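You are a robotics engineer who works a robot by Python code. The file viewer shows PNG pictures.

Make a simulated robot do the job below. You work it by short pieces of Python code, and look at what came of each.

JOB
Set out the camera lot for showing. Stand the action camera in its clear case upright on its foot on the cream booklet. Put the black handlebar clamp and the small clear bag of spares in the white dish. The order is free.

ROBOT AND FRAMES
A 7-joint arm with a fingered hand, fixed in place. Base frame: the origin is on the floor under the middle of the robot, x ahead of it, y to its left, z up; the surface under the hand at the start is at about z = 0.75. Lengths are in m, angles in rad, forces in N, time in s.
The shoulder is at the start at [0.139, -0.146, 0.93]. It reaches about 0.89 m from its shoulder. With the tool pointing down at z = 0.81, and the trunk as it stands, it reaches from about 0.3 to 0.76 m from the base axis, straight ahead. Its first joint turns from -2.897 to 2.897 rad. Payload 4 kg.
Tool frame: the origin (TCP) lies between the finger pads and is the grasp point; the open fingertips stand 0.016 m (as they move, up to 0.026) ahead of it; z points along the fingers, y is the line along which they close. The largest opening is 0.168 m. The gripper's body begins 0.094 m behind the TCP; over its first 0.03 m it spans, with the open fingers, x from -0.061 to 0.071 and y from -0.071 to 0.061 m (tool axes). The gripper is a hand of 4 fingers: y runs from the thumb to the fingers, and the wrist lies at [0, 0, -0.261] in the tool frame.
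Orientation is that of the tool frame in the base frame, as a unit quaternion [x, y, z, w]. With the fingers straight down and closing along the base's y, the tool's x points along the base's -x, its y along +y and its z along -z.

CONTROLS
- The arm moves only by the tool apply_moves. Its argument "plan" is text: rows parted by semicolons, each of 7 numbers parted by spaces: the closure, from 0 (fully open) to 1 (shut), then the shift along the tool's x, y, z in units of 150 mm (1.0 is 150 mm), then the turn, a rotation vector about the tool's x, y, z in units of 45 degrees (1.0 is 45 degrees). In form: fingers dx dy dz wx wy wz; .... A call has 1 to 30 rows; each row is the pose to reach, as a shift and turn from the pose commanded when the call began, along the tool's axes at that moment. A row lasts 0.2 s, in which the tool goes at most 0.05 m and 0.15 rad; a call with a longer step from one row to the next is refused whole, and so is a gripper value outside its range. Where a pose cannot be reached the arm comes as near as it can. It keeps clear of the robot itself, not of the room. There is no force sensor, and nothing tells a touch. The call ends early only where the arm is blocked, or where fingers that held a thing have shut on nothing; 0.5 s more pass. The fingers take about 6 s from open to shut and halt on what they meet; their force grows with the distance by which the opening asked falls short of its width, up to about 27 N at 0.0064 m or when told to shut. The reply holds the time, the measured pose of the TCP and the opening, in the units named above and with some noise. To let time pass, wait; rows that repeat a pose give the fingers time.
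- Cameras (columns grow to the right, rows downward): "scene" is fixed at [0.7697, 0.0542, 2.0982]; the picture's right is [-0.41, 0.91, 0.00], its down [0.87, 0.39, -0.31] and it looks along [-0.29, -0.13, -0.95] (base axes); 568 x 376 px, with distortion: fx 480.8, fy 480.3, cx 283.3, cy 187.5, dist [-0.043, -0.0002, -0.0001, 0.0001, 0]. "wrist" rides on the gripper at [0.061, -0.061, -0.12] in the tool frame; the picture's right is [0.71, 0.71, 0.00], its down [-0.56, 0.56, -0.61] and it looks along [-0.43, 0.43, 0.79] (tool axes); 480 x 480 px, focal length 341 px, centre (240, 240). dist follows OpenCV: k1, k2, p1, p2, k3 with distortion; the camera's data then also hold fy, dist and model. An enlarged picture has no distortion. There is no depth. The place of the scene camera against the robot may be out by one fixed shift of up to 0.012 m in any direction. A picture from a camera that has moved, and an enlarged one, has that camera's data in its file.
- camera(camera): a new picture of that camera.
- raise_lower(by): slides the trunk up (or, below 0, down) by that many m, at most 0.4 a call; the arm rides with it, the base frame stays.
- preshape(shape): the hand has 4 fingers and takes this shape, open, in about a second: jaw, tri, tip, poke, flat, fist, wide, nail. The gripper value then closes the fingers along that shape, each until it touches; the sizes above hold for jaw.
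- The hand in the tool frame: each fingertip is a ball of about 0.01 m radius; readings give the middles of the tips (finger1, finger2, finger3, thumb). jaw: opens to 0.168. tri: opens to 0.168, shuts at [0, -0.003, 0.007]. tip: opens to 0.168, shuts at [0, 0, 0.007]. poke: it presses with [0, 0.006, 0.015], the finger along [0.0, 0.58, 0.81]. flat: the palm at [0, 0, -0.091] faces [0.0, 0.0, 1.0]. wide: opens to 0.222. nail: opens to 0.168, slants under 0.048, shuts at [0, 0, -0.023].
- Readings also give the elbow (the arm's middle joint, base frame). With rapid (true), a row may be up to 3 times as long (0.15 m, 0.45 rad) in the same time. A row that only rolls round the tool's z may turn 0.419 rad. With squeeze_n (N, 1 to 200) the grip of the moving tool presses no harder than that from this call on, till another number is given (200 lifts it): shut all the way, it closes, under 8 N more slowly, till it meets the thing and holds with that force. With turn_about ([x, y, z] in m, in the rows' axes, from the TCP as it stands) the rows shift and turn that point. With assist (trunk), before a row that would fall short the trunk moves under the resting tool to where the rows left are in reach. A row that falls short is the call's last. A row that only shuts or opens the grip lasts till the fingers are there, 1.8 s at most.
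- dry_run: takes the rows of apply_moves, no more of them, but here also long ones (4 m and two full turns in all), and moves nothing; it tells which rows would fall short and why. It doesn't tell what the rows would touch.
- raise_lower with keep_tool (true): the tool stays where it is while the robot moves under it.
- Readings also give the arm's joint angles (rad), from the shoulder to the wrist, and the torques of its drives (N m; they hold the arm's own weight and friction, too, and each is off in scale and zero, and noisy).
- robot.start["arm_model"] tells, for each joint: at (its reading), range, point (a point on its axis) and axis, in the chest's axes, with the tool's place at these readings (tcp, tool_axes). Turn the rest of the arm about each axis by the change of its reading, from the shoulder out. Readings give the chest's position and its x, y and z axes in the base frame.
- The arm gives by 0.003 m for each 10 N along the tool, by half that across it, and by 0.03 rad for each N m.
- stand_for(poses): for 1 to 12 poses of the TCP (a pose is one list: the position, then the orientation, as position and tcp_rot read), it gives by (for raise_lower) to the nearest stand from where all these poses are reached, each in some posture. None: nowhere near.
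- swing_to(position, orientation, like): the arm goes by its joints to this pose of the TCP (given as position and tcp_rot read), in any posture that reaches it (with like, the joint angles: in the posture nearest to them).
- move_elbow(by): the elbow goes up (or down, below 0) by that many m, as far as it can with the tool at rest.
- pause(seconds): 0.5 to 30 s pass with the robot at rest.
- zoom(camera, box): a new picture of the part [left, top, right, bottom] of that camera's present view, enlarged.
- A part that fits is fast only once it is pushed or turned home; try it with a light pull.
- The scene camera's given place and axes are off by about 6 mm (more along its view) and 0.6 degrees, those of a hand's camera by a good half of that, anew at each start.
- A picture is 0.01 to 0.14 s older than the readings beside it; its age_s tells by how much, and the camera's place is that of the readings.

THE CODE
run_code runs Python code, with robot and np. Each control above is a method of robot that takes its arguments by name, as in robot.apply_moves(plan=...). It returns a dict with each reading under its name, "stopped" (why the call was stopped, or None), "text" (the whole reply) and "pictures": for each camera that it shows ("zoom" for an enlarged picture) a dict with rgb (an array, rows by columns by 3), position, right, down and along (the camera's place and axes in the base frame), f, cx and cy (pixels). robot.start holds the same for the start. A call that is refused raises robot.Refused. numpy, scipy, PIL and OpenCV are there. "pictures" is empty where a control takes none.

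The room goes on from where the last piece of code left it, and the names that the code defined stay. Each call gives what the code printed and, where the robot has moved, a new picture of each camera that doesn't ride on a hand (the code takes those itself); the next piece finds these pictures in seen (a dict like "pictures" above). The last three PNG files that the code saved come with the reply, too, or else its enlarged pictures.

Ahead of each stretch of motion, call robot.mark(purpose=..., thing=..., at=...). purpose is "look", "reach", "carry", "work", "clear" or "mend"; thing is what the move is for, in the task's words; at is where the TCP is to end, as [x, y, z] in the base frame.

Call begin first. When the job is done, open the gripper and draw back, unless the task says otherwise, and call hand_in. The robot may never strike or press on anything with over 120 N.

Request:
begin()

```text
The code runs in /workdir/runs/start0.
time_s: 0.0
position: [0.4372, -0.1589, 1.0481]
tcp_rot: [0.0, 1.0, 0.001, 0.001]
gripper_width: 0.1678
shape: jaw
fingertips: [[0.0928, 0.0, 0.0073], [0.0011, 0.0934, 0.0073], [-0.0931, 0.0, 0.0074], [-0.0003, -0.0927, 0.0068]]
joint angles: [1.077, -0.932, -0.066, 1.637, -0.435, 1.571, -1.281]
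joint torques: [0.33, -0.7, -7.88, -6.67, 0.03, 0.06, 0.05]
elbow: [0.1549, -0.1509, 1.2743]
trunk travel left (down, up): [-0.494, 0.096]
chest position: [0.0001, 0.0012, 1.0091]
chest axes: [[1.0, -0.0002, 0.0], [0.0002, 1.0, 0.0], [0.0, 0.0, 1.0]]
at 0 s; pictures: scene
```

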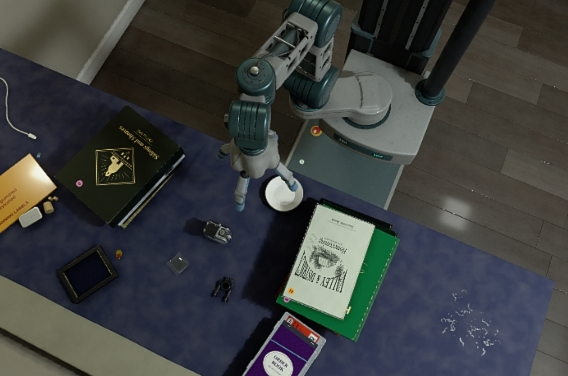

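```python
from PIL import Image
import json
print(robot.start.keys())
print({k:v for k,v in robot.start.items() if k not in('pictures','text')})
p=robot.start['pictures']['scene']
print({k:v for k,v in p.items() if k!='rgb'})
z1=robot.zoom(camera='scene',box=[150,160,350,320])
z2=robot.zoom(camera='scene',box=[185,205,245,255])
z3=robot.zoom(camera='scene',box=[160,245,245,310])
for i,z in enumerate([z1,z2,z3]):
    q=z['pictures']['zoom']; print({k:v for k,v in q.items() if k!='rgb'},q['rgb'].shape)
    Image.fromarray(q['rgb']).save(f'z{i}.png')
```

```text
dict_keys(['stopped', 'text', 'time_s', 'position', 'tcp_rot', 'gripper_width', 'shape', 'fingertips', 'joint angles', 'joint torques', 'elbow', 'trunk travel left (down, up)', 'chest position', 'chest axes', 'pictures', 'arm_model'])
{'stopped': None, 'time_s': 0.0, 'position': [0.4372, -0.1589, 1.0481], 'tcp_rot': [0.0, 1.0, 0.001, 0.001], 'gripper_width': 0.1678, 'shape': 'jaw', 'fingertips': [[0.0928, 0.0, 0.0073], [0.0011, 0.0934, 0.0073], [-0.0931, 0.0, 0.0074], [-0.0003, -0.0927, 0.0068]], 'joint angles': [1.077, -0.932, -0.066, 1.637, -0.435, 1.571, -1.281], 'joint torques': [0.33, -0.7, -7.88, -6.67, 0.03, 0.06, 0.05], 'elbow': [0.1549, -0.1509, 1.2743], 'trunk travel left (down, up)': [-0.494, 0.096], 'chest position': [0.0001, 0.0012, 1.0091], 'chest axes': [[1.0, -0.0002, 0.0], [0.0002, 1.0, 0.0], [0.0, 0.0, 1.0]], 'arm_model': {'at': [1.07634, -0.93148, -0.06702, 1.63782, -0.43441, 1.5708, -1.28107], 'range': [[-2.86234, 2.86234], [-2.35619, 2.35619], [-1.46608, 2.05949], [0.03491, 2.56563], [-1.46608, 1.46608], [-2.00713, 2.00713], [-3.00197, 3.00197]], 'point': [[0.06, 0.0, -0.1597], [0.1388, -0.1461, -0.0797], [0.1388, -0.1461, 0.0001], [0.1569, -0.1487, 0.2642], [0.3662, -0.1792, 0.3001], [0.438, -0.1579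, 0.3001], [0.438, -0.1579, 0.2301]], 'axis': [[0.0, 0.0, -1.0], [0.0, 0.0, -1.0], [0.1444, 0.9895, 0.0], [0.1444, 0.9895, 0.0], [0.0, 0.0, -1.0], [-0.2855, 0.9584, 0.0], [0.0, -0.0001, -1.0]], 'slides': [False, False, False, False, False, False, False], 'tcp': [0.438, -0.1579, 0.0393], 'tool_axes': [[-1.0, 0.0002, 0.0], [0.0002, 1.0, -0.0001], [0.0, -0.0001, -1.0]]}}
{'position': array([0.7697, 0.0542, 2.0982]), 'right': array([-0.4065,  0.9137,  0.    ]), 'down': array([ 0.8678,  0.3861, -0.3128]), 'along': array([-0.2858, -0.1271, -0.9498]), 'f': 480.8, 'cx': 283.3, 'cy': 187.5, 'fy': 480.3, 'dist': array([-0.043 , -0.0002, -0.0001,  0.0001,  0.    ]), 'model': 'radial', 'age_s': 0.03}
{'position': array([0.7697, 0.0542, 2.0982]), 'right': array([-0.4065,  0.9137,  0.    ]), 'down': array([ 0.8678,  0.3861, -0.3128]), 'along': array([-0.2858, -0.1271, -0.9498]), 'f': 1123.4, 'cx': 362.5, 'cy': 64.5, 'age_s': 0.03} (377, 568, 3)
{'position': array([0.7697, 0.0542, 2.0982]), 'right': array([-0.4065,  0.9137,  0.    ]), 'down': array([ 0.8678,  0.3861, -0.3128]), 'along': array([-0.2858, -0.1271, -0.9498]), 'f': 3605.8, 'cx': 797.2, 'cy': -131.6, 'age_s': 0.03} (377, 568, 3)
{'position': array([0.7697, 0.0542, 2.0982]), 'right': array([-0.4065,  0.9137,  0.    ]), 'down': array([ 0.8678,  0.3861, -0.3128]), 'along': array([-0.2858, -0.1271, -0.9498]), 'f': 2752.9, 'cx': 748.8, 'cy': -330.0, 'age_s': 0.03} (377, 568, 3)
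at 0 s; pictures: z0.png, z1.png, z2.png
```

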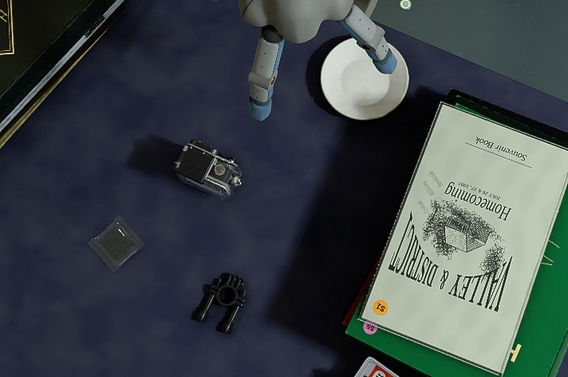

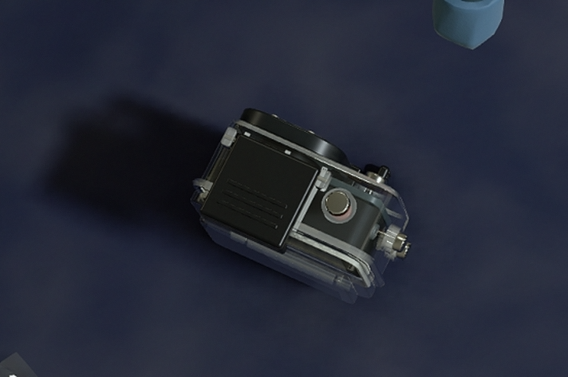

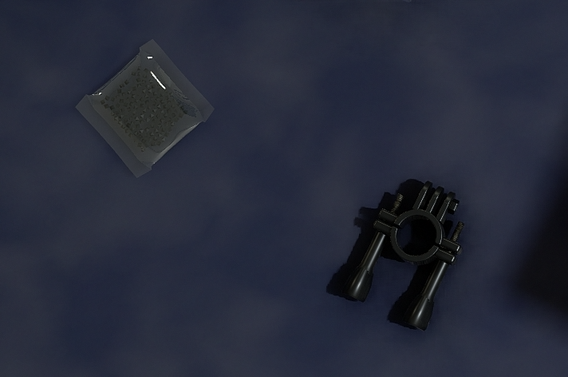

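```python
def sv(q,name,s=1,gamma=1.0):
    a=q['rgb'] if isinstance(q,dict) else q
    if gamma!=1: a=(255*(a/255.)**gamma).astype(np.uint8)
    im=Image.fromarray(a)
    if s!=1: im=im.resize((int(im.width*s),int(im.height*s)),Image.LANCZOS)
    im.save(name)
def meta(q): return {k:v for k,v in q.items() if k!='rgb'}
w0=robot.camera(camera='wrist')['pictures']['wrist']; print(meta(w0))
sv(w0,'w0.png',2,0.7)
s0=robot.camera(camera='scene')['pictures']['scene']
sv(s0,'s0.png',2.5,0.7)
zb=robot.zoom(camera='scene',box=[250,165,420,350])['pictures']['zoom']; sv(zb,'zb.png',2,0.7); print(meta(zb))
```

```text
{'position': array([ 0.3766, -0.2184,  1.1684]), 'right': array([-7.062e-01,  7.080e-01,  6.000e-04]), 'down': array([0.5591, 0.5571, 0.6141]), 'along': array([ 0.4344,  0.434 , -0.7892]), 'f': 340.8, 'cx': 240.0, 'cy': 240.0, 'age_s': 0.038}
{'position': array([0.7697, 0.0542, 2.0982]), 'right': array([-0.4065,  0.9137,  0.    ]), 'down': array([ 0.8678,  0.3861, -0.3128]), 'along': array([-0.2858, -0.1271, -0.9498]), 'f': 969.8, 'cx': 178.7, 'cy': 45.5, 'age_s': 0.03}
at 0 s; pictures: w0.png, s0.png, zb.png
```

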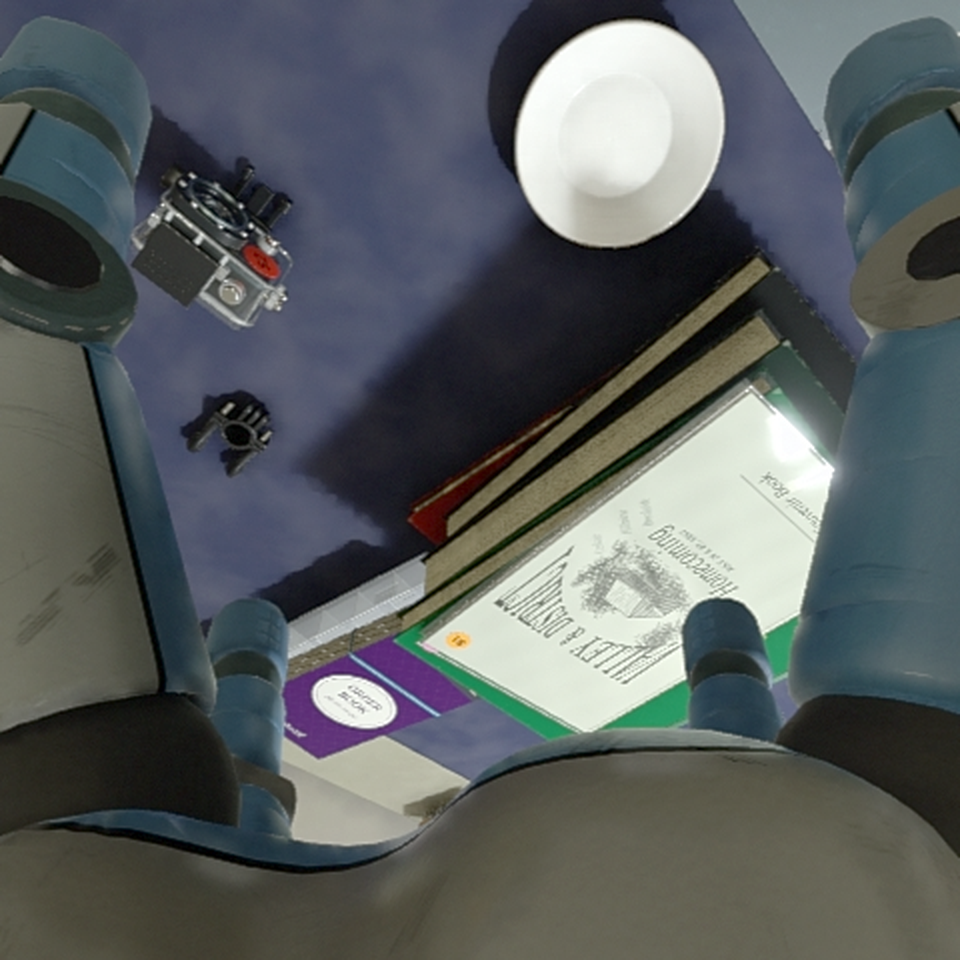

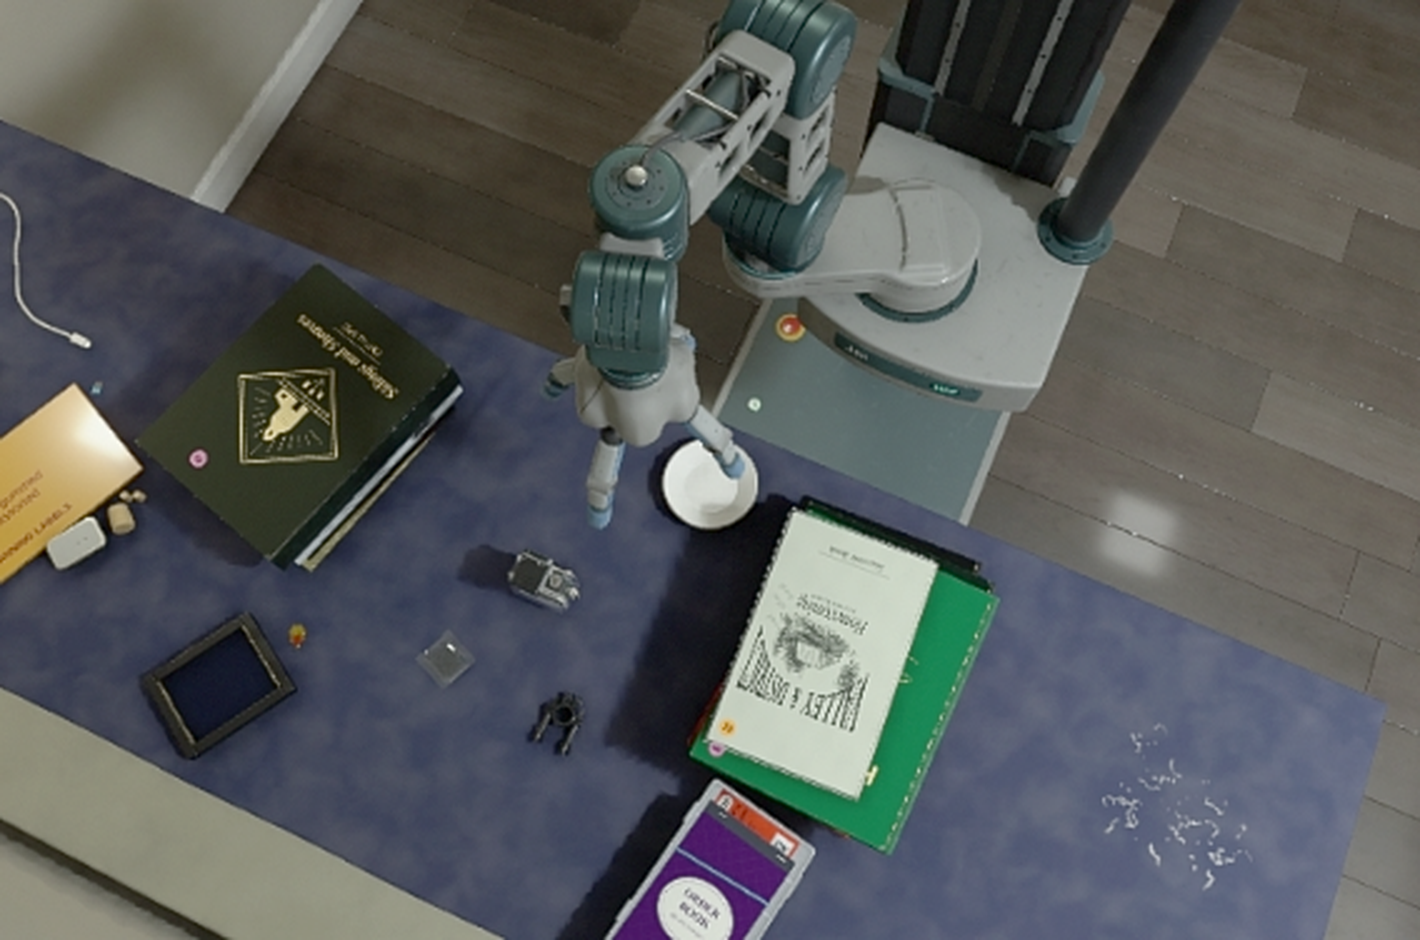

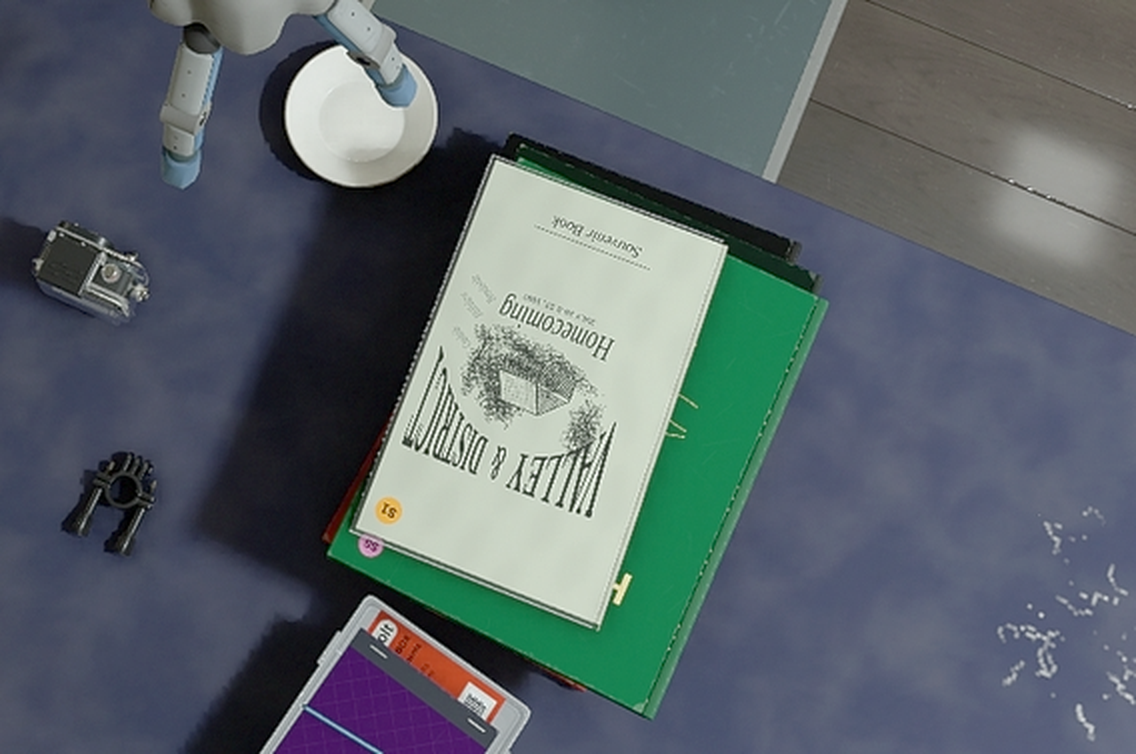

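```python
def zoom(cam,box):
    return robot.zoom(camera=cam,box=box)['pictures']['zoom']
wc=zoom('wrist',[55,70,160,175]); sv(wc,'wc.png',2,0.6); print(meta(wc),wc['rgb'].shape)
sc=zoom('scene',[190,212,244,250]); sv(sc,'sc.png',2,0.6); print(meta(sc))
wk=zoom('wrist',[80,180,150,250]); sv(wk,'wk.png',2,0.6); print(meta(wk))
```

```text
{'position': array([ 0.3766, -0.2184,  1.1684]), 'right': array([-7.062e-01,  7.080e-01,  6.000e-04]), 'down': array([0.5591, 0.5571, 0.6141]), 'along': array([ 0.4344,  0.434 , -0.7892]), 'f': 1557.9, 'cx': 845.7, 'cy': 777.1, 'age_s': 0.038} (480, 480, 3)
{'position': array([0.7697, 0.0542, 2.0982]), 'right': array([-0.4065,  0.9137,  0.    ]), 'down': array([ 0.8678,  0.3861, -0.3128]), 'along': array([-0.2858, -0.1271, -0.9498]), 'f': 4740.4, 'cx': 938.8, 'cy': -241.9, 'age_s': 0.03}
{'position': array([ 0.3766, -0.2184,  1.1684]), 'right': array([-7.062e-01,  7.080e-01,  6.000e-04]), 'down': array([0.5591, 0.5571, 0.6141]), 'along': array([ 0.4344,  0.434 , -0.7892]), 'f': 2336.9, 'cx': 1097.1, 'cy': 411.4, 'age_s': 0.038}
at 0 s; pictures: wc.png, sc.png, wk.png
```

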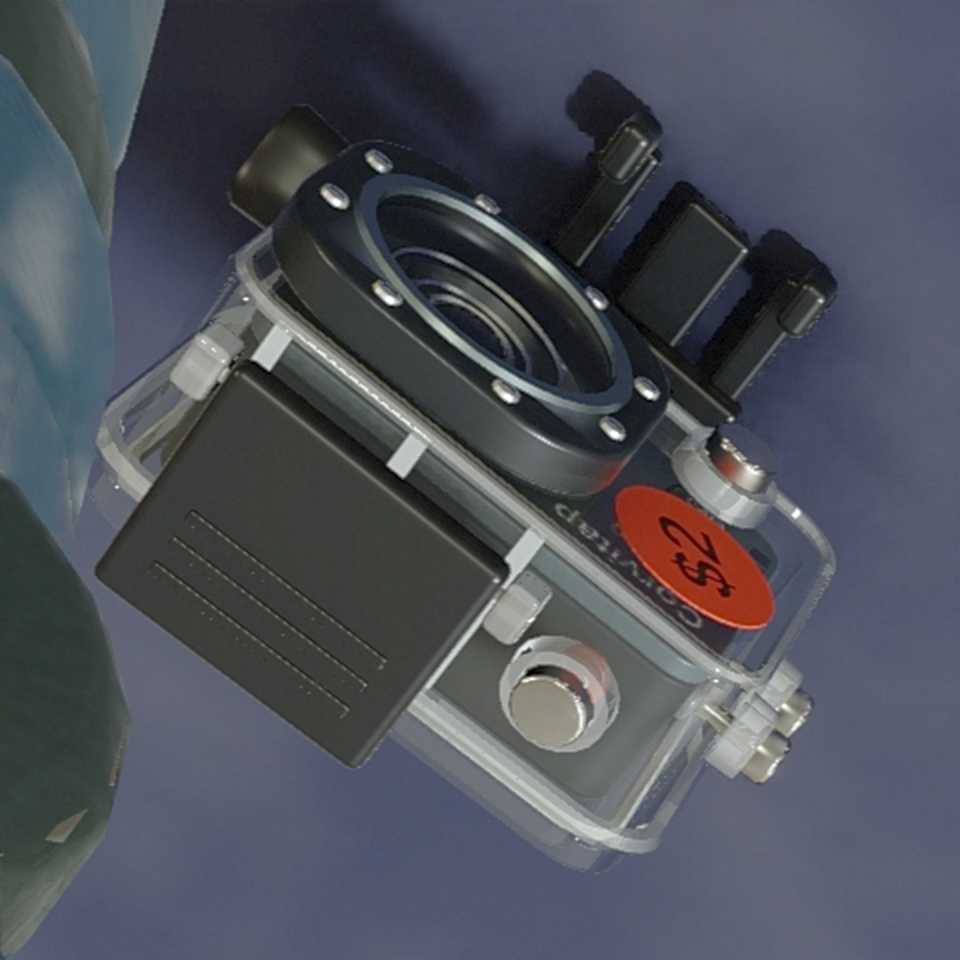

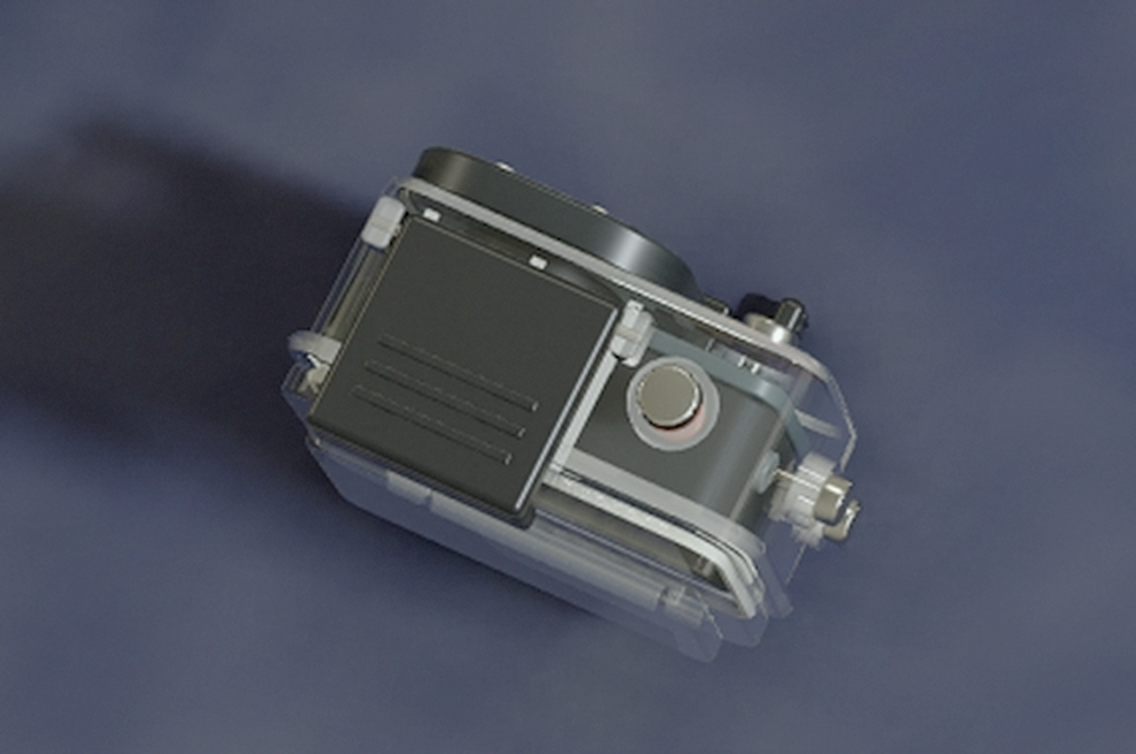

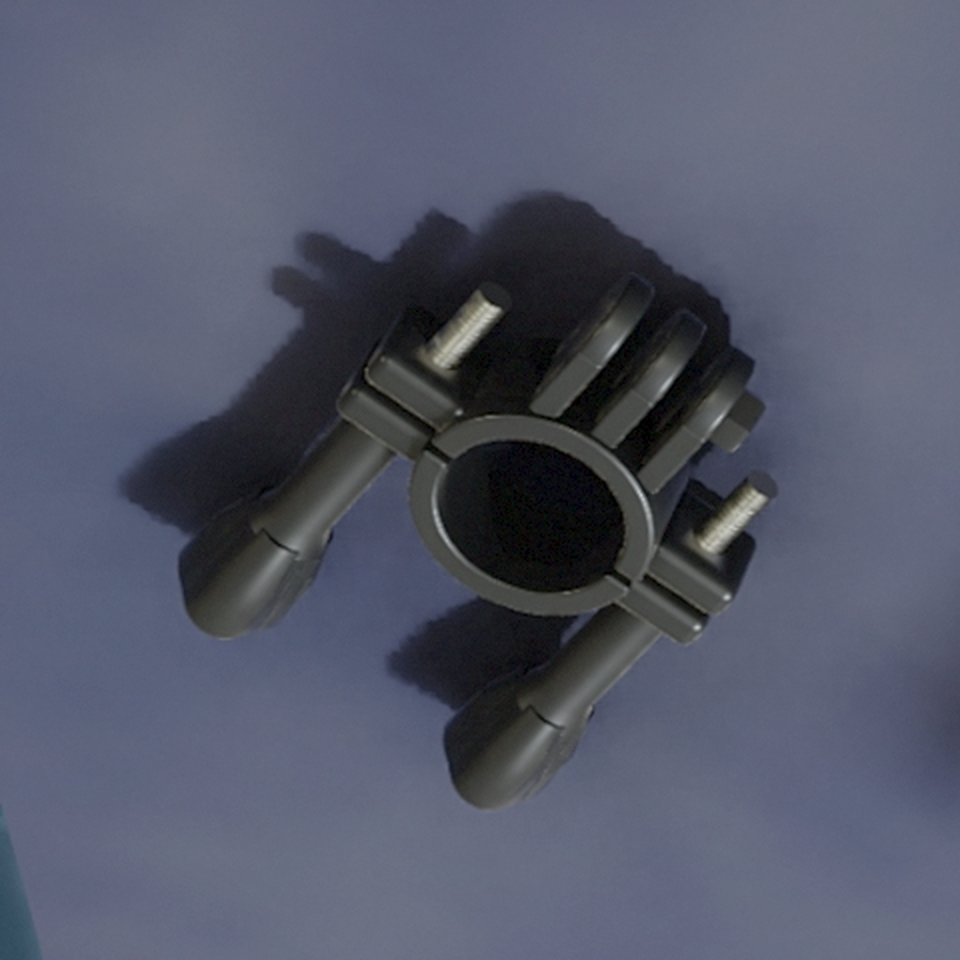

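```python
sk=zoom('scene',[198,270,252,306]); sv(sk,'sk.png',2,0.55); print(meta(sk))
sb=zoom('scene',[158,248,200,278]); sv(sb,'sb.png',2,0.55); print(meta(sb))
wd=zoom('wrist',[180,0,440,260]); 
wb=zoom('wrist',[190,160,430,400]); sv(wb,'wb.png',2,0.8); print(meta(wb))
```

```text
{'position': array([0.7697, 0.0542, 2.0982]), 'right': array([-0.4065,  0.9137,  0.    ]), 'down': array([ 0.8678,  0.3861, -0.3128]), 'along': array([-0.2858, -0.1271, -0.9498]), 'f': 4976.4, 'cx': 889.6, 'cy': -856.2, 'age_s': 0.03}
{'position': array([0.7697, 0.0542, 2.0982]), 'right': array([-0.4065,  0.9137,  0.    ]), 'down': array([ 0.8678,  0.3861, -0.3128]), 'along': array([-0.2858, -0.1271, -0.9498]), 'f': 5960.8, 'cx': 1581.4, 'cy': -752.1, 'age_s': 0.03}
{'position': array([ 0.3766, -0.2184,  1.1684]), 'right': array([-7.062e-01,  7.080e-01,  6.000e-04]), 'down': array([0.5591, 0.5571, 0.6141]), 'along': array([ 0.4344,  0.434 , -0.7892]), 'f': 681.6, 'cx': 100.0, 'cy': 160.0, 'age_s': 0.038}
at 0 s; pictures: sk.png, sb.png, wb.png
```

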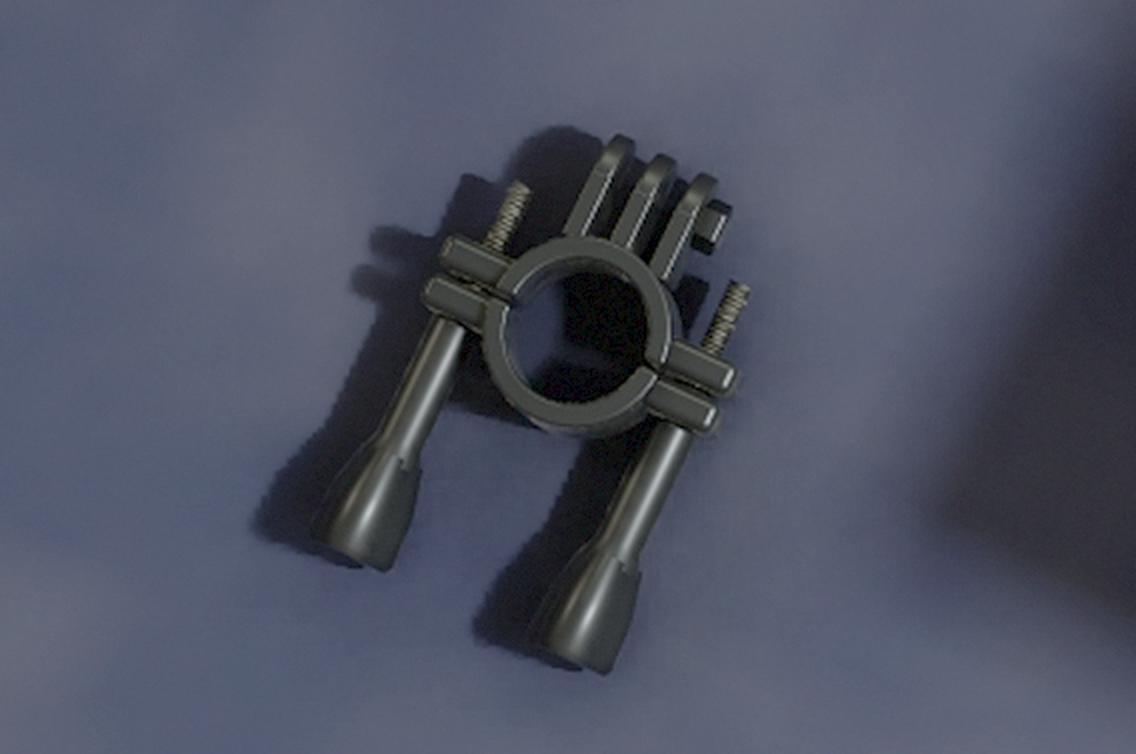

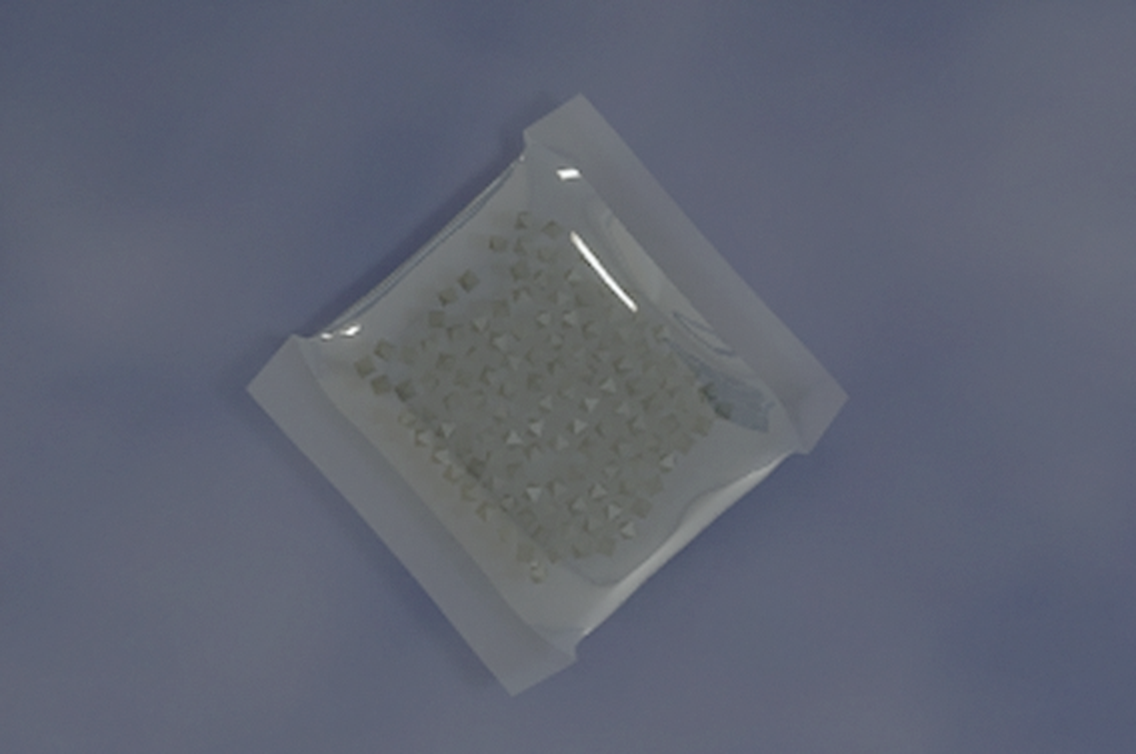

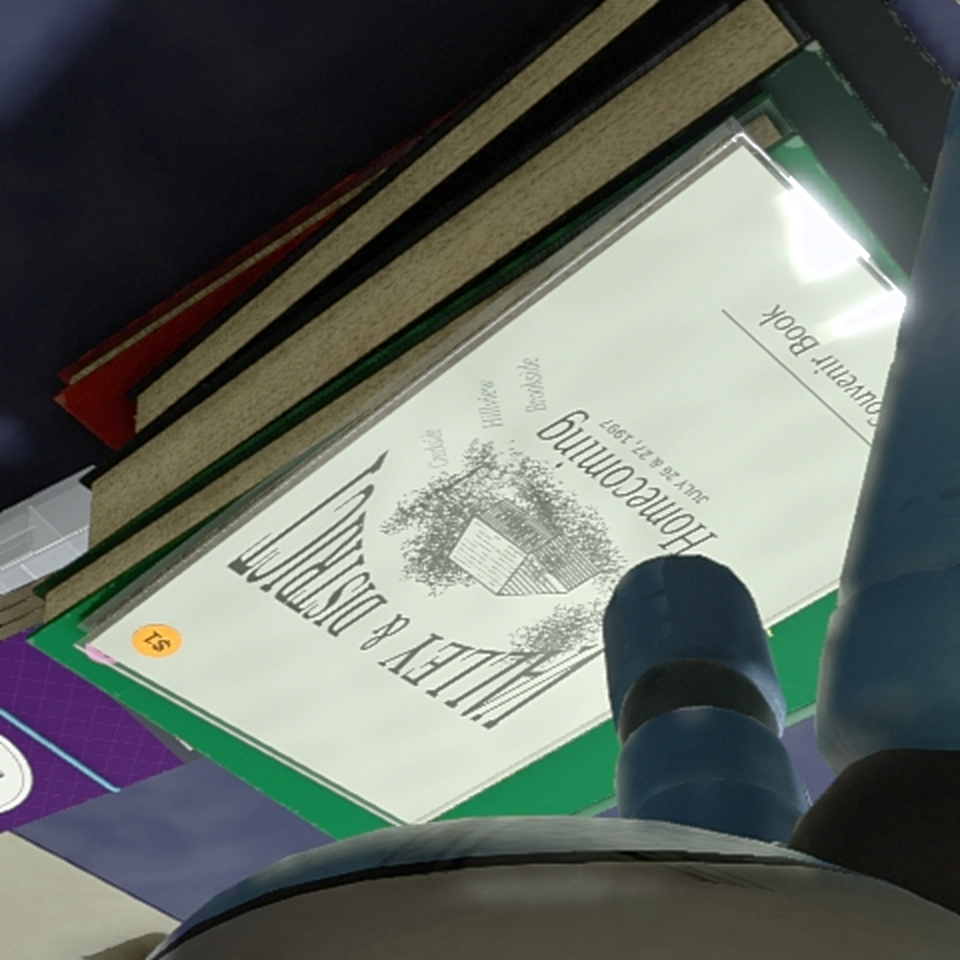

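```python
np.set_printoptions(precision=4,suppress=True,linewidth=150)
def ray(q,u,v,s=2):
    u=u/s;v=v/s
    d=q['along']+q['right']*(u-q['cx'])/q['f']+q['down']*(v-q['cy'])/q['f']
    return np.array(q['position'],float),d/np.linalg.norm(d)
def tri(*rs):
    A=np.zeros((3,3));b=np.zeros(3)
    for o,d in rs:
        M=np.eye(3)-np.outer(d,d);A+=M;b+=M@o
    p=np.linalg.solve(A,b)
    return p,[ (np.eye(3)-np.outer(d,d))@(o-p) for o,d in rs][0]
def onz(r,z):
    o,d=r;return o+d*(z-o[2])/d[2]
def proj(q,p,s=2):
    v=np.array(p)-q['position'];z=v@q['along']
    return np.array([q['cx']+q['f']*(v@q['right'])/z,q['cy']+q['f']*(v@q['down'])/z])*s
pairs={
'shutter':((wc,548,710),(sc,667,397)),
'latch FL':((wc,243,364),(sc,413,216)),
'latch FR':((wc,508,572),(sc,619,306)),
'latch BR':((wc,356,768),(sc,520,514)),
'latch BL':((wc,97,575),(sc,310,418)),
'sidebtn':((wc,768,757),(sc,835,498)),
'sidebtn2':((wc,795,712),(sc,843,520)),
'prong':((wc,808,295),(sc,790,312)),
'clamp ring':((wk,531,514),(sk,577,331)),
'screwL':((wk,494,296),(sk,521,186)),
'screwR':((wk,763,485),(sk,741,286)),
'knobL':((wk,210,610),(sk,352,562)),
'knobR':((wk,478,785),(sk,577,665)),
'$1':((wb,156,640),(zb,388,511)),
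'corner':((wb,741,134),(zb,493,157)),
'corner2':((wb,88,645),(zb,355,530)),
'lineend':((wb,722,310),(zb,536,226)),
'V':((wb,490,727),(zb,590,516)),
'redcorner':((wb,56,398),(zb,323,541)),
}
for k,(a,b) in pairs.items():
    print(k,*tri(ray(*a),ray(*b)))
print('dish',tri(ray(w0,619,133),ray(zb,361,113)),tri(ray(w0,616,136),ray(zb,362,121)))
for uv in [(582,94),(848,398),(514,696),(247,388)]:
    print(onz(ray(sb,*uv),0.753))
```

```text
shutter [ 0.5702 -0.2127  0.829 ] [-0.0008  0.0026 -0.0004]
latch FL [ 0.5613 -0.257   0.8253] [-0.0005  0.0024 -0.0005]
latch FR [ 0.561  -0.2248  0.8261] [-0.0008  0.0027 -0.0005]
latch BR [ 0.5929 -0.2244  0.8272] [-0.0006  0.0024 -0.0004]
latch BL [ 0.5928 -0.2567  0.827 ] [-0.0004  0.0023 -0.0005]
sidebtn [ 0.5697 -0.1898  0.8059] [-0.0011  0.0027 -0.0004]
sidebtn2 [ 0.5698 -0.1899  0.7918] [-0.0012  0.003  -0.0004]
prong [ 0.5401 -0.2176  0.756 ] [-0.0009  0.0025 -0.0003]
clamp ring [ 0.6918 -0.1508  0.7669] [-0.0011  0.0027 -0.0004]
screwL [ 0.6773 -0.167   0.7593] [-0.0011  0.0028 -0.0004]
screwR [ 0.6771 -0.1344  0.7599] [-0.0012  0.0028 -0.0003]
knobL [ 0.7308 -0.1664  0.7609] [-0.0006  0.0019 -0.0003]
knobR [ 0.7306 -0.1334  0.7615] [-0.0007  0.0019 -0.0002]
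$1 [0.6425 0.0219 0.8791] [-0.0022  0.0026  0.0002]
corner [ 0.4052 -0.0081  0.8785] [-0.0028  0.0014  0.0008]
corner2 [0.6612 0.0082 0.8782] [-0.0023  0.0029  0.0001]
lineend [0.4372 0.0353 0.8791] [-0.0025  0.0013  0.0007]
V [0.594  0.1366 0.8797] [-0.0028  0.0021  0.0005]
redcorner [ 0.667  -0.0129  0.7665] [-0.0021  0.0029  0.    ]
dish (array([ 0.381 , -0.113 ,  0.7676]), array([-0.0023,  0.0017,  0.0005])) (array([ 0.3834, -0.1108,  0.7586]), array([-0.0026,  0.002 ,  0.0005]))
[ 0.6592 -0.3163  0.753 ]
[ 0.6777 -0.2727  0.753 ]
[ 0.7225 -0.2914  0.753 ]
[ 0.7042 -0.3352  0.753 ]
at 0 s; pictures: none, as the robot has not moved
```

```python
import cv2
from scipy.spatial.transform import Rotation as Rot
from scipy.interpolate import CubicSpline, PchipInterpolator
def sray(u,v):
    K=np.array([[480.8,0,283.3],[0,480.3,187.5],[0,0,1]])
    x,y=cv2.undistortPoints(np.array([[[u,v]]],float),K,np.array(s0['dist']))[0,0]
    d=s0['along']+s0['right']*x+s0['down']*y
    return s0['position'],d/np.linalg.norm(d)
for n,uv in dict(dark1=(462,385),dark2=(275,568),dark3=(310,572),far1=(0,690),far2=(500,938),near=(970,525),box=(715,782),box2=(615,938),frame=(298,685),pin=(297,635),chest=(1030,410),chest2=(800,320)).items():
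    r=sray(uv[0]/2.5,uv[1]/2.5);print(n,onz(r,0.75),onz(r,0.83))
sd=zoom('scene',[250,168,320,218]); sv(sd,'sd.png',2,1.3)
wd=zoom('wrist',[240,0,380,140]); sv(wd,'wd.png',2,2.0)
R0=np.diag([-1.,1,-1])
def Ryaw(deg): return Rot.from_euler('z',deg,degrees=True).as_matrix()@R0
cmd={'p':np.array([0.4377,-0.1582,1.0483]),'R':R0.copy(),'g':0.0}
def rows_for(poses):
    out=[]
    for p,R,g in poses:
        d=cmd['R'].T@(np.array(p)-cmd['p'])/0.15
        w=Rot.from_matrix(cmd['R'].T@R).as_rotvec()/(np.pi/4)
        out.append(' '.join(f'{x:.5f}' for x in [g,*d,*w]))
    return '; '.join(out)
def clo(w): return float(np.clip(1-w/0.168,0,1))
print(robot.dry_run(plan=rows_for([([0.571,-0.236,0.90],Ryaw(-90),0.5),([0.571,-0.236,0.81],Ryaw(-90),0.5),([0.571,-0.2,0.98],Ryaw(-90),0.5),([0.53,0.085,0.98],Ryaw(-90),0.5),([0.53,0.085,0.94],Ryaw(-90),0.5),([0.53,0.085,1.02],Ryaw(-90),0.5),([0.691,-0.304,0.85],Ryaw(-23),0.5),([0.691,-0.304,0.76],Ryaw(-23),0.5),([0.381,-0.113,0.85],Ryaw(-23),0.5),([0.381,-0.113,0.77],Ryaw(-23),0.5),([0.692,-0.151,0.85],Ryaw(0),0.5),([0.692,-0.151,0.765],Ryaw(0),0.5),([0.381,-0.113,0.78],Ryaw(0),0.5)]))['text'])
```

```text
dark1 [ 0.3876 -0.4422  0.75  ] [ 0.4103 -0.4127  0.83  ]
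dark2 [ 0.6782 -0.5348  0.75  ] [ 0.6837 -0.4999  0.83  ]
dark3 [ 0.6656 -0.4952  0.75  ] [ 0.6718 -0.4626  0.83  ]
far1 [ 0.931  -0.7513  0.75  ] [ 0.9214 -0.7035  0.83  ]
far2 [ 0.9294 -0.1149  0.75  ] [ 0.92   -0.1049  0.83  ]
near [0.3032 0.1806 0.75  ] [0.3308 0.1731 0.83  ]
box [0.69   0.0268 0.75  ] [0.6947 0.0285 0.83  ]
box2 [ 0.8797 -0.0043  0.75  ] [ 0.8731 -0.0008  0.83  ]
frame [ 0.7847 -0.4428  0.75  ] [ 0.7838 -0.4133  0.83  ]
pin [ 0.7358 -0.4722  0.75  ] [ 0.7378 -0.4409  0.83  ]
chest [0.1384 0.1975 0.75  ] [0.1759 0.189  0.83  ]
chest2 [ 0.1416 -0.1014  0.75  ] [ 0.1788 -0.0922  0.83  ]
every row is in reach
fingertips at the last pose, as now bent (base frame): [[0.288, -0.113, 0.773], [0.381, -0.02, 0.773], [0.474, -0.113, 0.773], [0.381, -0.206, 0.773]]
at 0 s; pictures: scene, sd.png, wd.png
```

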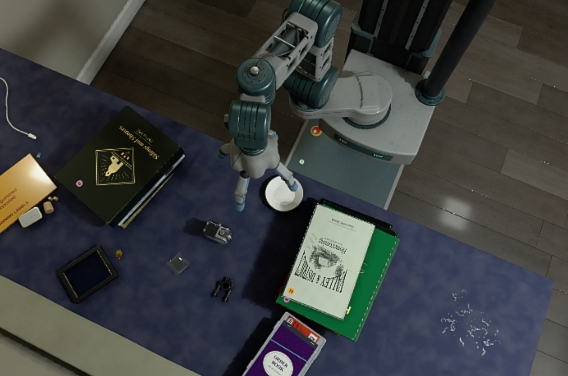

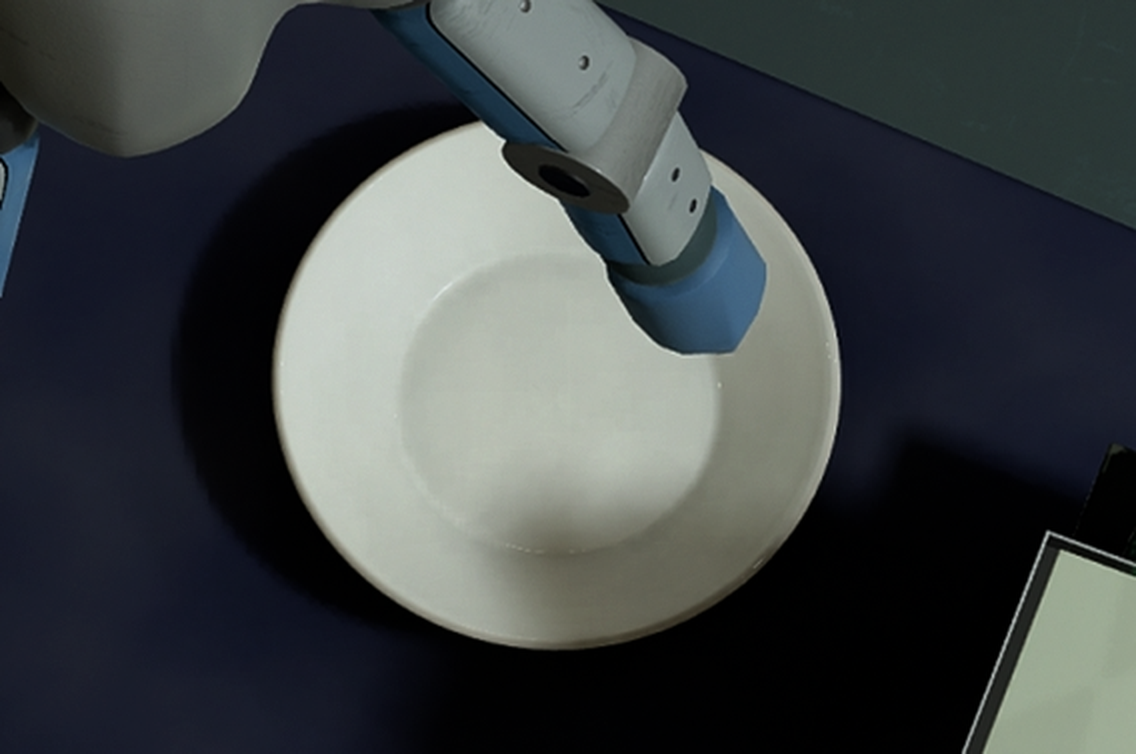

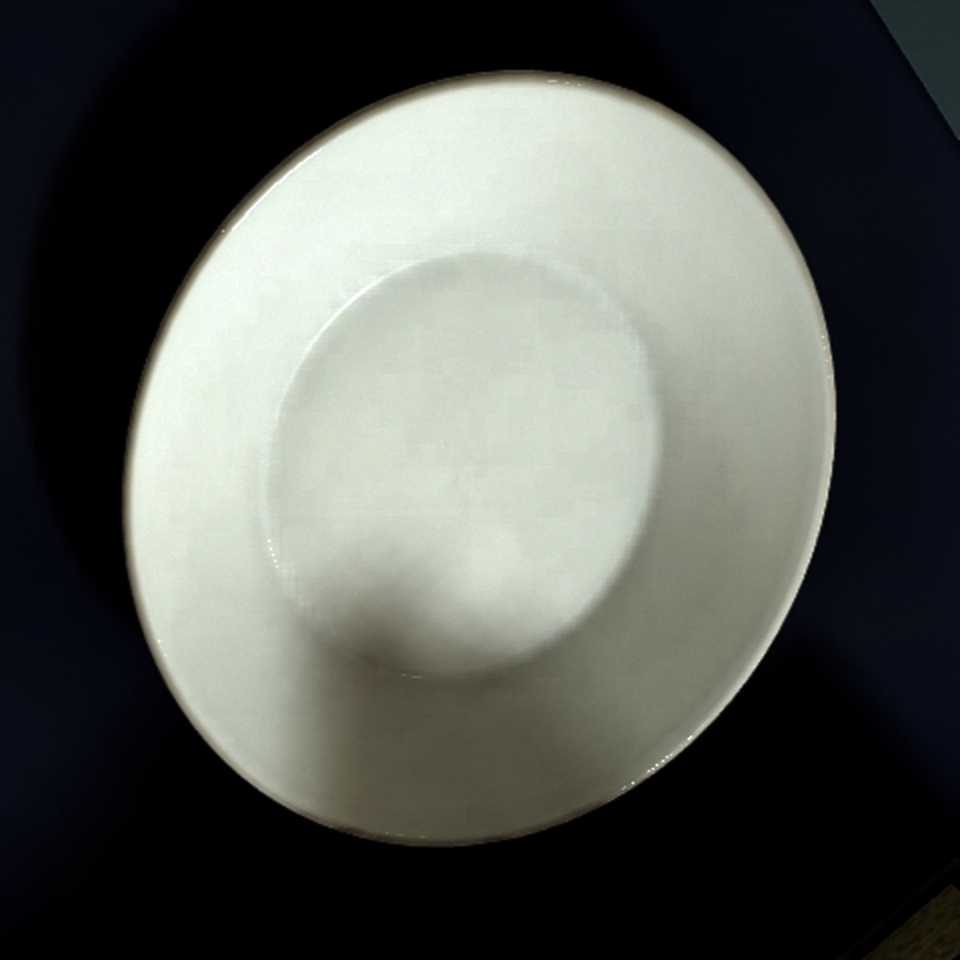

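```python
def circ(P):
    P=np.array(P);A=np.c_[2*P[:,:2],np.ones(len(P))];b=(P[:,:2]**2).sum(1)
    s=np.linalg.lstsq(A,b,rcond=None)[0];return s[:2],np.sqrt(s[2]+s[:2]@s[:2])
rimw=[(522,69),(836,410),(440,847),(122,510),(221,231),(692,741)]
rims=[(272,375),(842,385),(560,650),(392,160),(765,570)]
botw=[(490,252),(661,430),(430,677),(268,490),(340,312)]
bots=[(400,400),(720,395),(555,553),(560,253),(440,295)]
for z in (0.755,0.765,0.775):
    print(z,circ([onz(ray(wd,*u),z) for u in rimw]),circ([onz(ray(sd,*u),z) for u in rims]),circ([onz(ray(wd,*u),z) for u in botw]),circ([onz(ray(sd,*u),z) for u in bots]))
def show(r):
    for k in ('stopped','time_s','position','tcp_rot','gripper_width','shape','fingertips','joint angles','joint torques','chest position'): print(k,r.get(k))
def path(pts,R1=None,g1=None,vmax=0.04,wmax=0.135,n=None,rs=(0,1),gs=(0,1),blend=0.03):
    P=np.array([cmd['p']]+[np.array(p,float) for p in pts])
    R1=cmd['R'] if R1 is None else R1; g1=cmd['g'] if g1 is None else g1
    D=[P[0]]
    for i in range(1,len(P)-1):
        a=P[i-1]-P[i];b=P[i+1]-P[i];la=np.linalg.norm(a);lb=np.linalg.norm(b)
        A=P[i]+a/la*min(blend,la*0.5);B=P[i]+b/lb*min(blend,lb*0.5)
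        for t in np.linspace(0,1,15): D.append((1-t)**2*A+2*t*(1-t)*P[i]+t*t*B)
    D.append(P[-1]);D=np.array(D)
    S=np.r_[0,np.cumsum(np.linalg.norm(np.diff(D,axis=0),axis=1)+1e-9)];L=S[-1]
    rv=Rot.from_matrix(cmd['R'].T@R1).as_rotvec()
    def ease(t,a=0.28):
        v=1/(1-a)
        return np.where(t<a,v*t*t/(2*a),np.where(t>1-a,1-v*(1-t)**2/(2*a),v*(t-a/2)))
    for N in range(n or 2,31):
        s=ease(np.arange(N+1)/N); fr=np.clip((s-rs[0])/(rs[1]-rs[0]),0,1)
        if np.diff(s).max()*L<=vmax and np.diff(fr).max()*np.linalg.norm(rv)<=wmax: break
    fg=np.clip((np.arange(N+1)/N-gs[0])/(gs[1]-gs[0]),0,1)
    return [(np.array([np.interp(s[i]*L,S,D[:,k]) for k in range(3)]),cmd['R']@Rot.from_rotvec(rv*fr[i]).as_matrix(),cmd['g']+(g1-cmd['g'])*fg[i]) for i in range(1,N+1)]
def go(poses,**kw):
    global last
    r=robot.apply_moves(plan=rows_for(poses),**kw)
    cmd['p'],cmd['R'],cmd['g']=np.array(poses[-1][0],float),poses[-1][1],poses[-1][2]
    last=r; show(r); print('rows',len(poses),'cmd',cmd['p'],'err',np.array(r['position'])-cmd['p'], 'roterr',Rot.from_matrix(Rot.from_quat(r['tcp_rot']).as_matrix()@cmd['R'].T).as_rotvec())
    return r
robot.mark(purpose='reach',thing='action camera in its clear case',at=[0.571,-0.236,0.812])
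r=robot.preshape(shape='tip'); show(r)
r=go(path([[0.571,-0.236,0.94],[0.571,-0.236,0.875]],Ryaw(-90),clo(0.085),rs=(0,0.95),blend=0.06))
r1=r
w1=robot.camera(camera='wrist')['pictures']['wrist']; sv(w1,'w1.png',2,0.7); print(meta(w1))
```

```text
0.755 (array([ 0.3824, -0.1033]), np.float64(0.05717785328812962)) (array([ 0.3799, -0.1158]), np.float64(0.05546932573528622)) (array([ 0.382 , -0.1072]), np.float64(0.031393927689353396)) (array([ 0.3843, -0.1137]), np.float64(0.031031884695395053))
0.765 (array([ 0.3823, -0.1061]), np.float64(0.05579474121052867)) (array([ 0.3828, -0.1146]), np.float64(0.05505636172594159)) (array([ 0.3819, -0.1099]), np.float64(0.030634519665905743)) (array([ 0.3872, -0.1125]), np.float64(0.030800855178601122))
0.775 (array([ 0.3821, -0.1089]), np.float64(0.05441162913292368)) (array([ 0.3857, -0.1133]), np.float64(0.05464339771659686)) (array([ 0.3817, -0.1126]), np.float64(0.029875111642454544)) (array([ 0.39  , -0.1112]), np.float64(0.03056982566181116))
stopped None
time_s 0.9
position [0.4373, -0.1587, 1.0481]
tcp_rot [0.0, 1.0, 0.001, 0.001]
gripper_width 0.1678
shape tip
fingertips [[0.1195, -0.0003, -0.0088], [0.0011, 0.0934, 0.0073], [-0.1196, 0.0001, -0.0089], [-0.0003, -0.0927, 0.0068]]
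joint angles [1.077, -0.932, -0.066, 1.637, -0.435, 1.571, -1.281]
joint torques [0.46, -0.9, -7.76, -6.8, -0.02, 0.12, 0.01]
chest position [0.0001, 0.0012, 1.0091]
stopped None
time_s 5.0
position [0.571, -0.2349, 0.8761]
tcp_rot [0.705, 0.709, -0.002, -0.001]
gripper_width 0.083
shape tip
fingertips [[0.1244, 0.0002, -0.0128], [0.0003, 0.0508, 0.0064], [-0.1228, -0.0001, -0.0127], [-0.0006, -0.0514, 0.007]]
joint angles [1.677, -1.525, 1.094, 0.471, -0.161, 1.58, 0.003]
joint torques [0.8, -0.87, -18.31, -6.99, -0.11, 0.14, 0.0]
chest position [0.0001, 0.0012, 1.0095]
rows 18 cmd [ 0.571 -0.236  0.875] err [0.     0.0011 0.0011] roterr [-0.0014  0.0042  0.0057]
{'position': array([ 0.5099, -0.1735,  0.995 ]), 'right': array([ 0.7053,  0.7089, -0.0026]), 'down': array([ 0.5608, -0.5557,  0.6138]), 'along': array([ 0.4337, -0.4345, -0.7895]), 'f': 340.8, 'cx': 240.0, 'cy': 240.0, 'age_s': 0.033}
at 5 s; pictures: scene, w1.png
```

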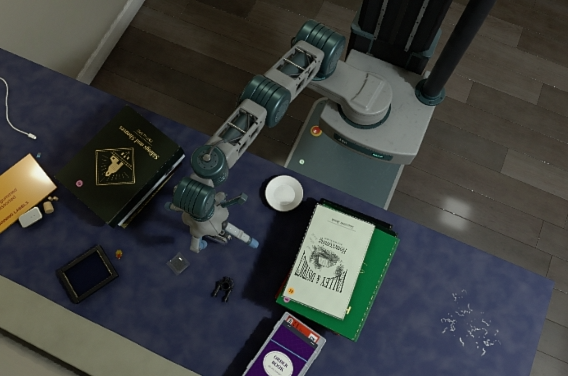

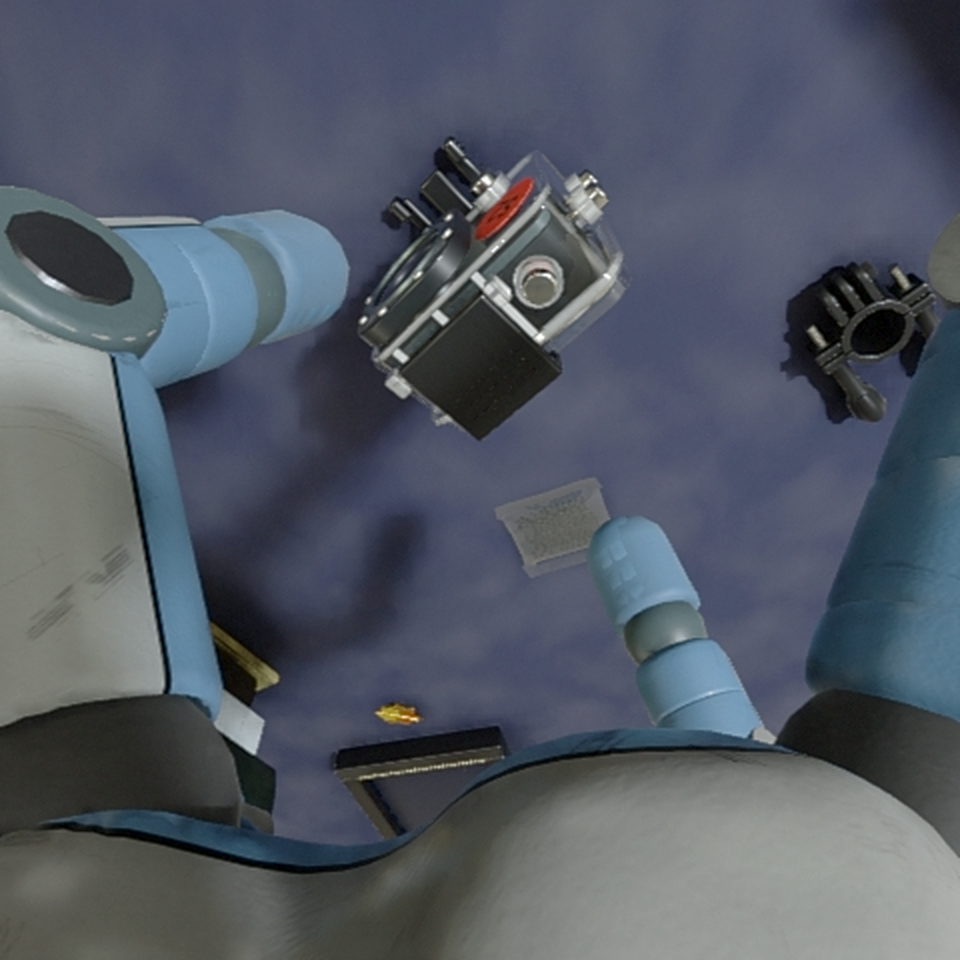

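```python
wc1=zoom('wrist',[165,60,330,225]); sv(wc1,'wc1.png',2,0.6)
wb1=zoom('wrist',[237,225,317,305]); sv(wb1,'wb1.png',2,0.7)
wk1=zoom('wrist',[385,122,480,217]); sv(wk1,'wk1.png',2,0.55)
```

```text
at 5 s; pictures: wc1.png, wb1.png, wk1.png
```

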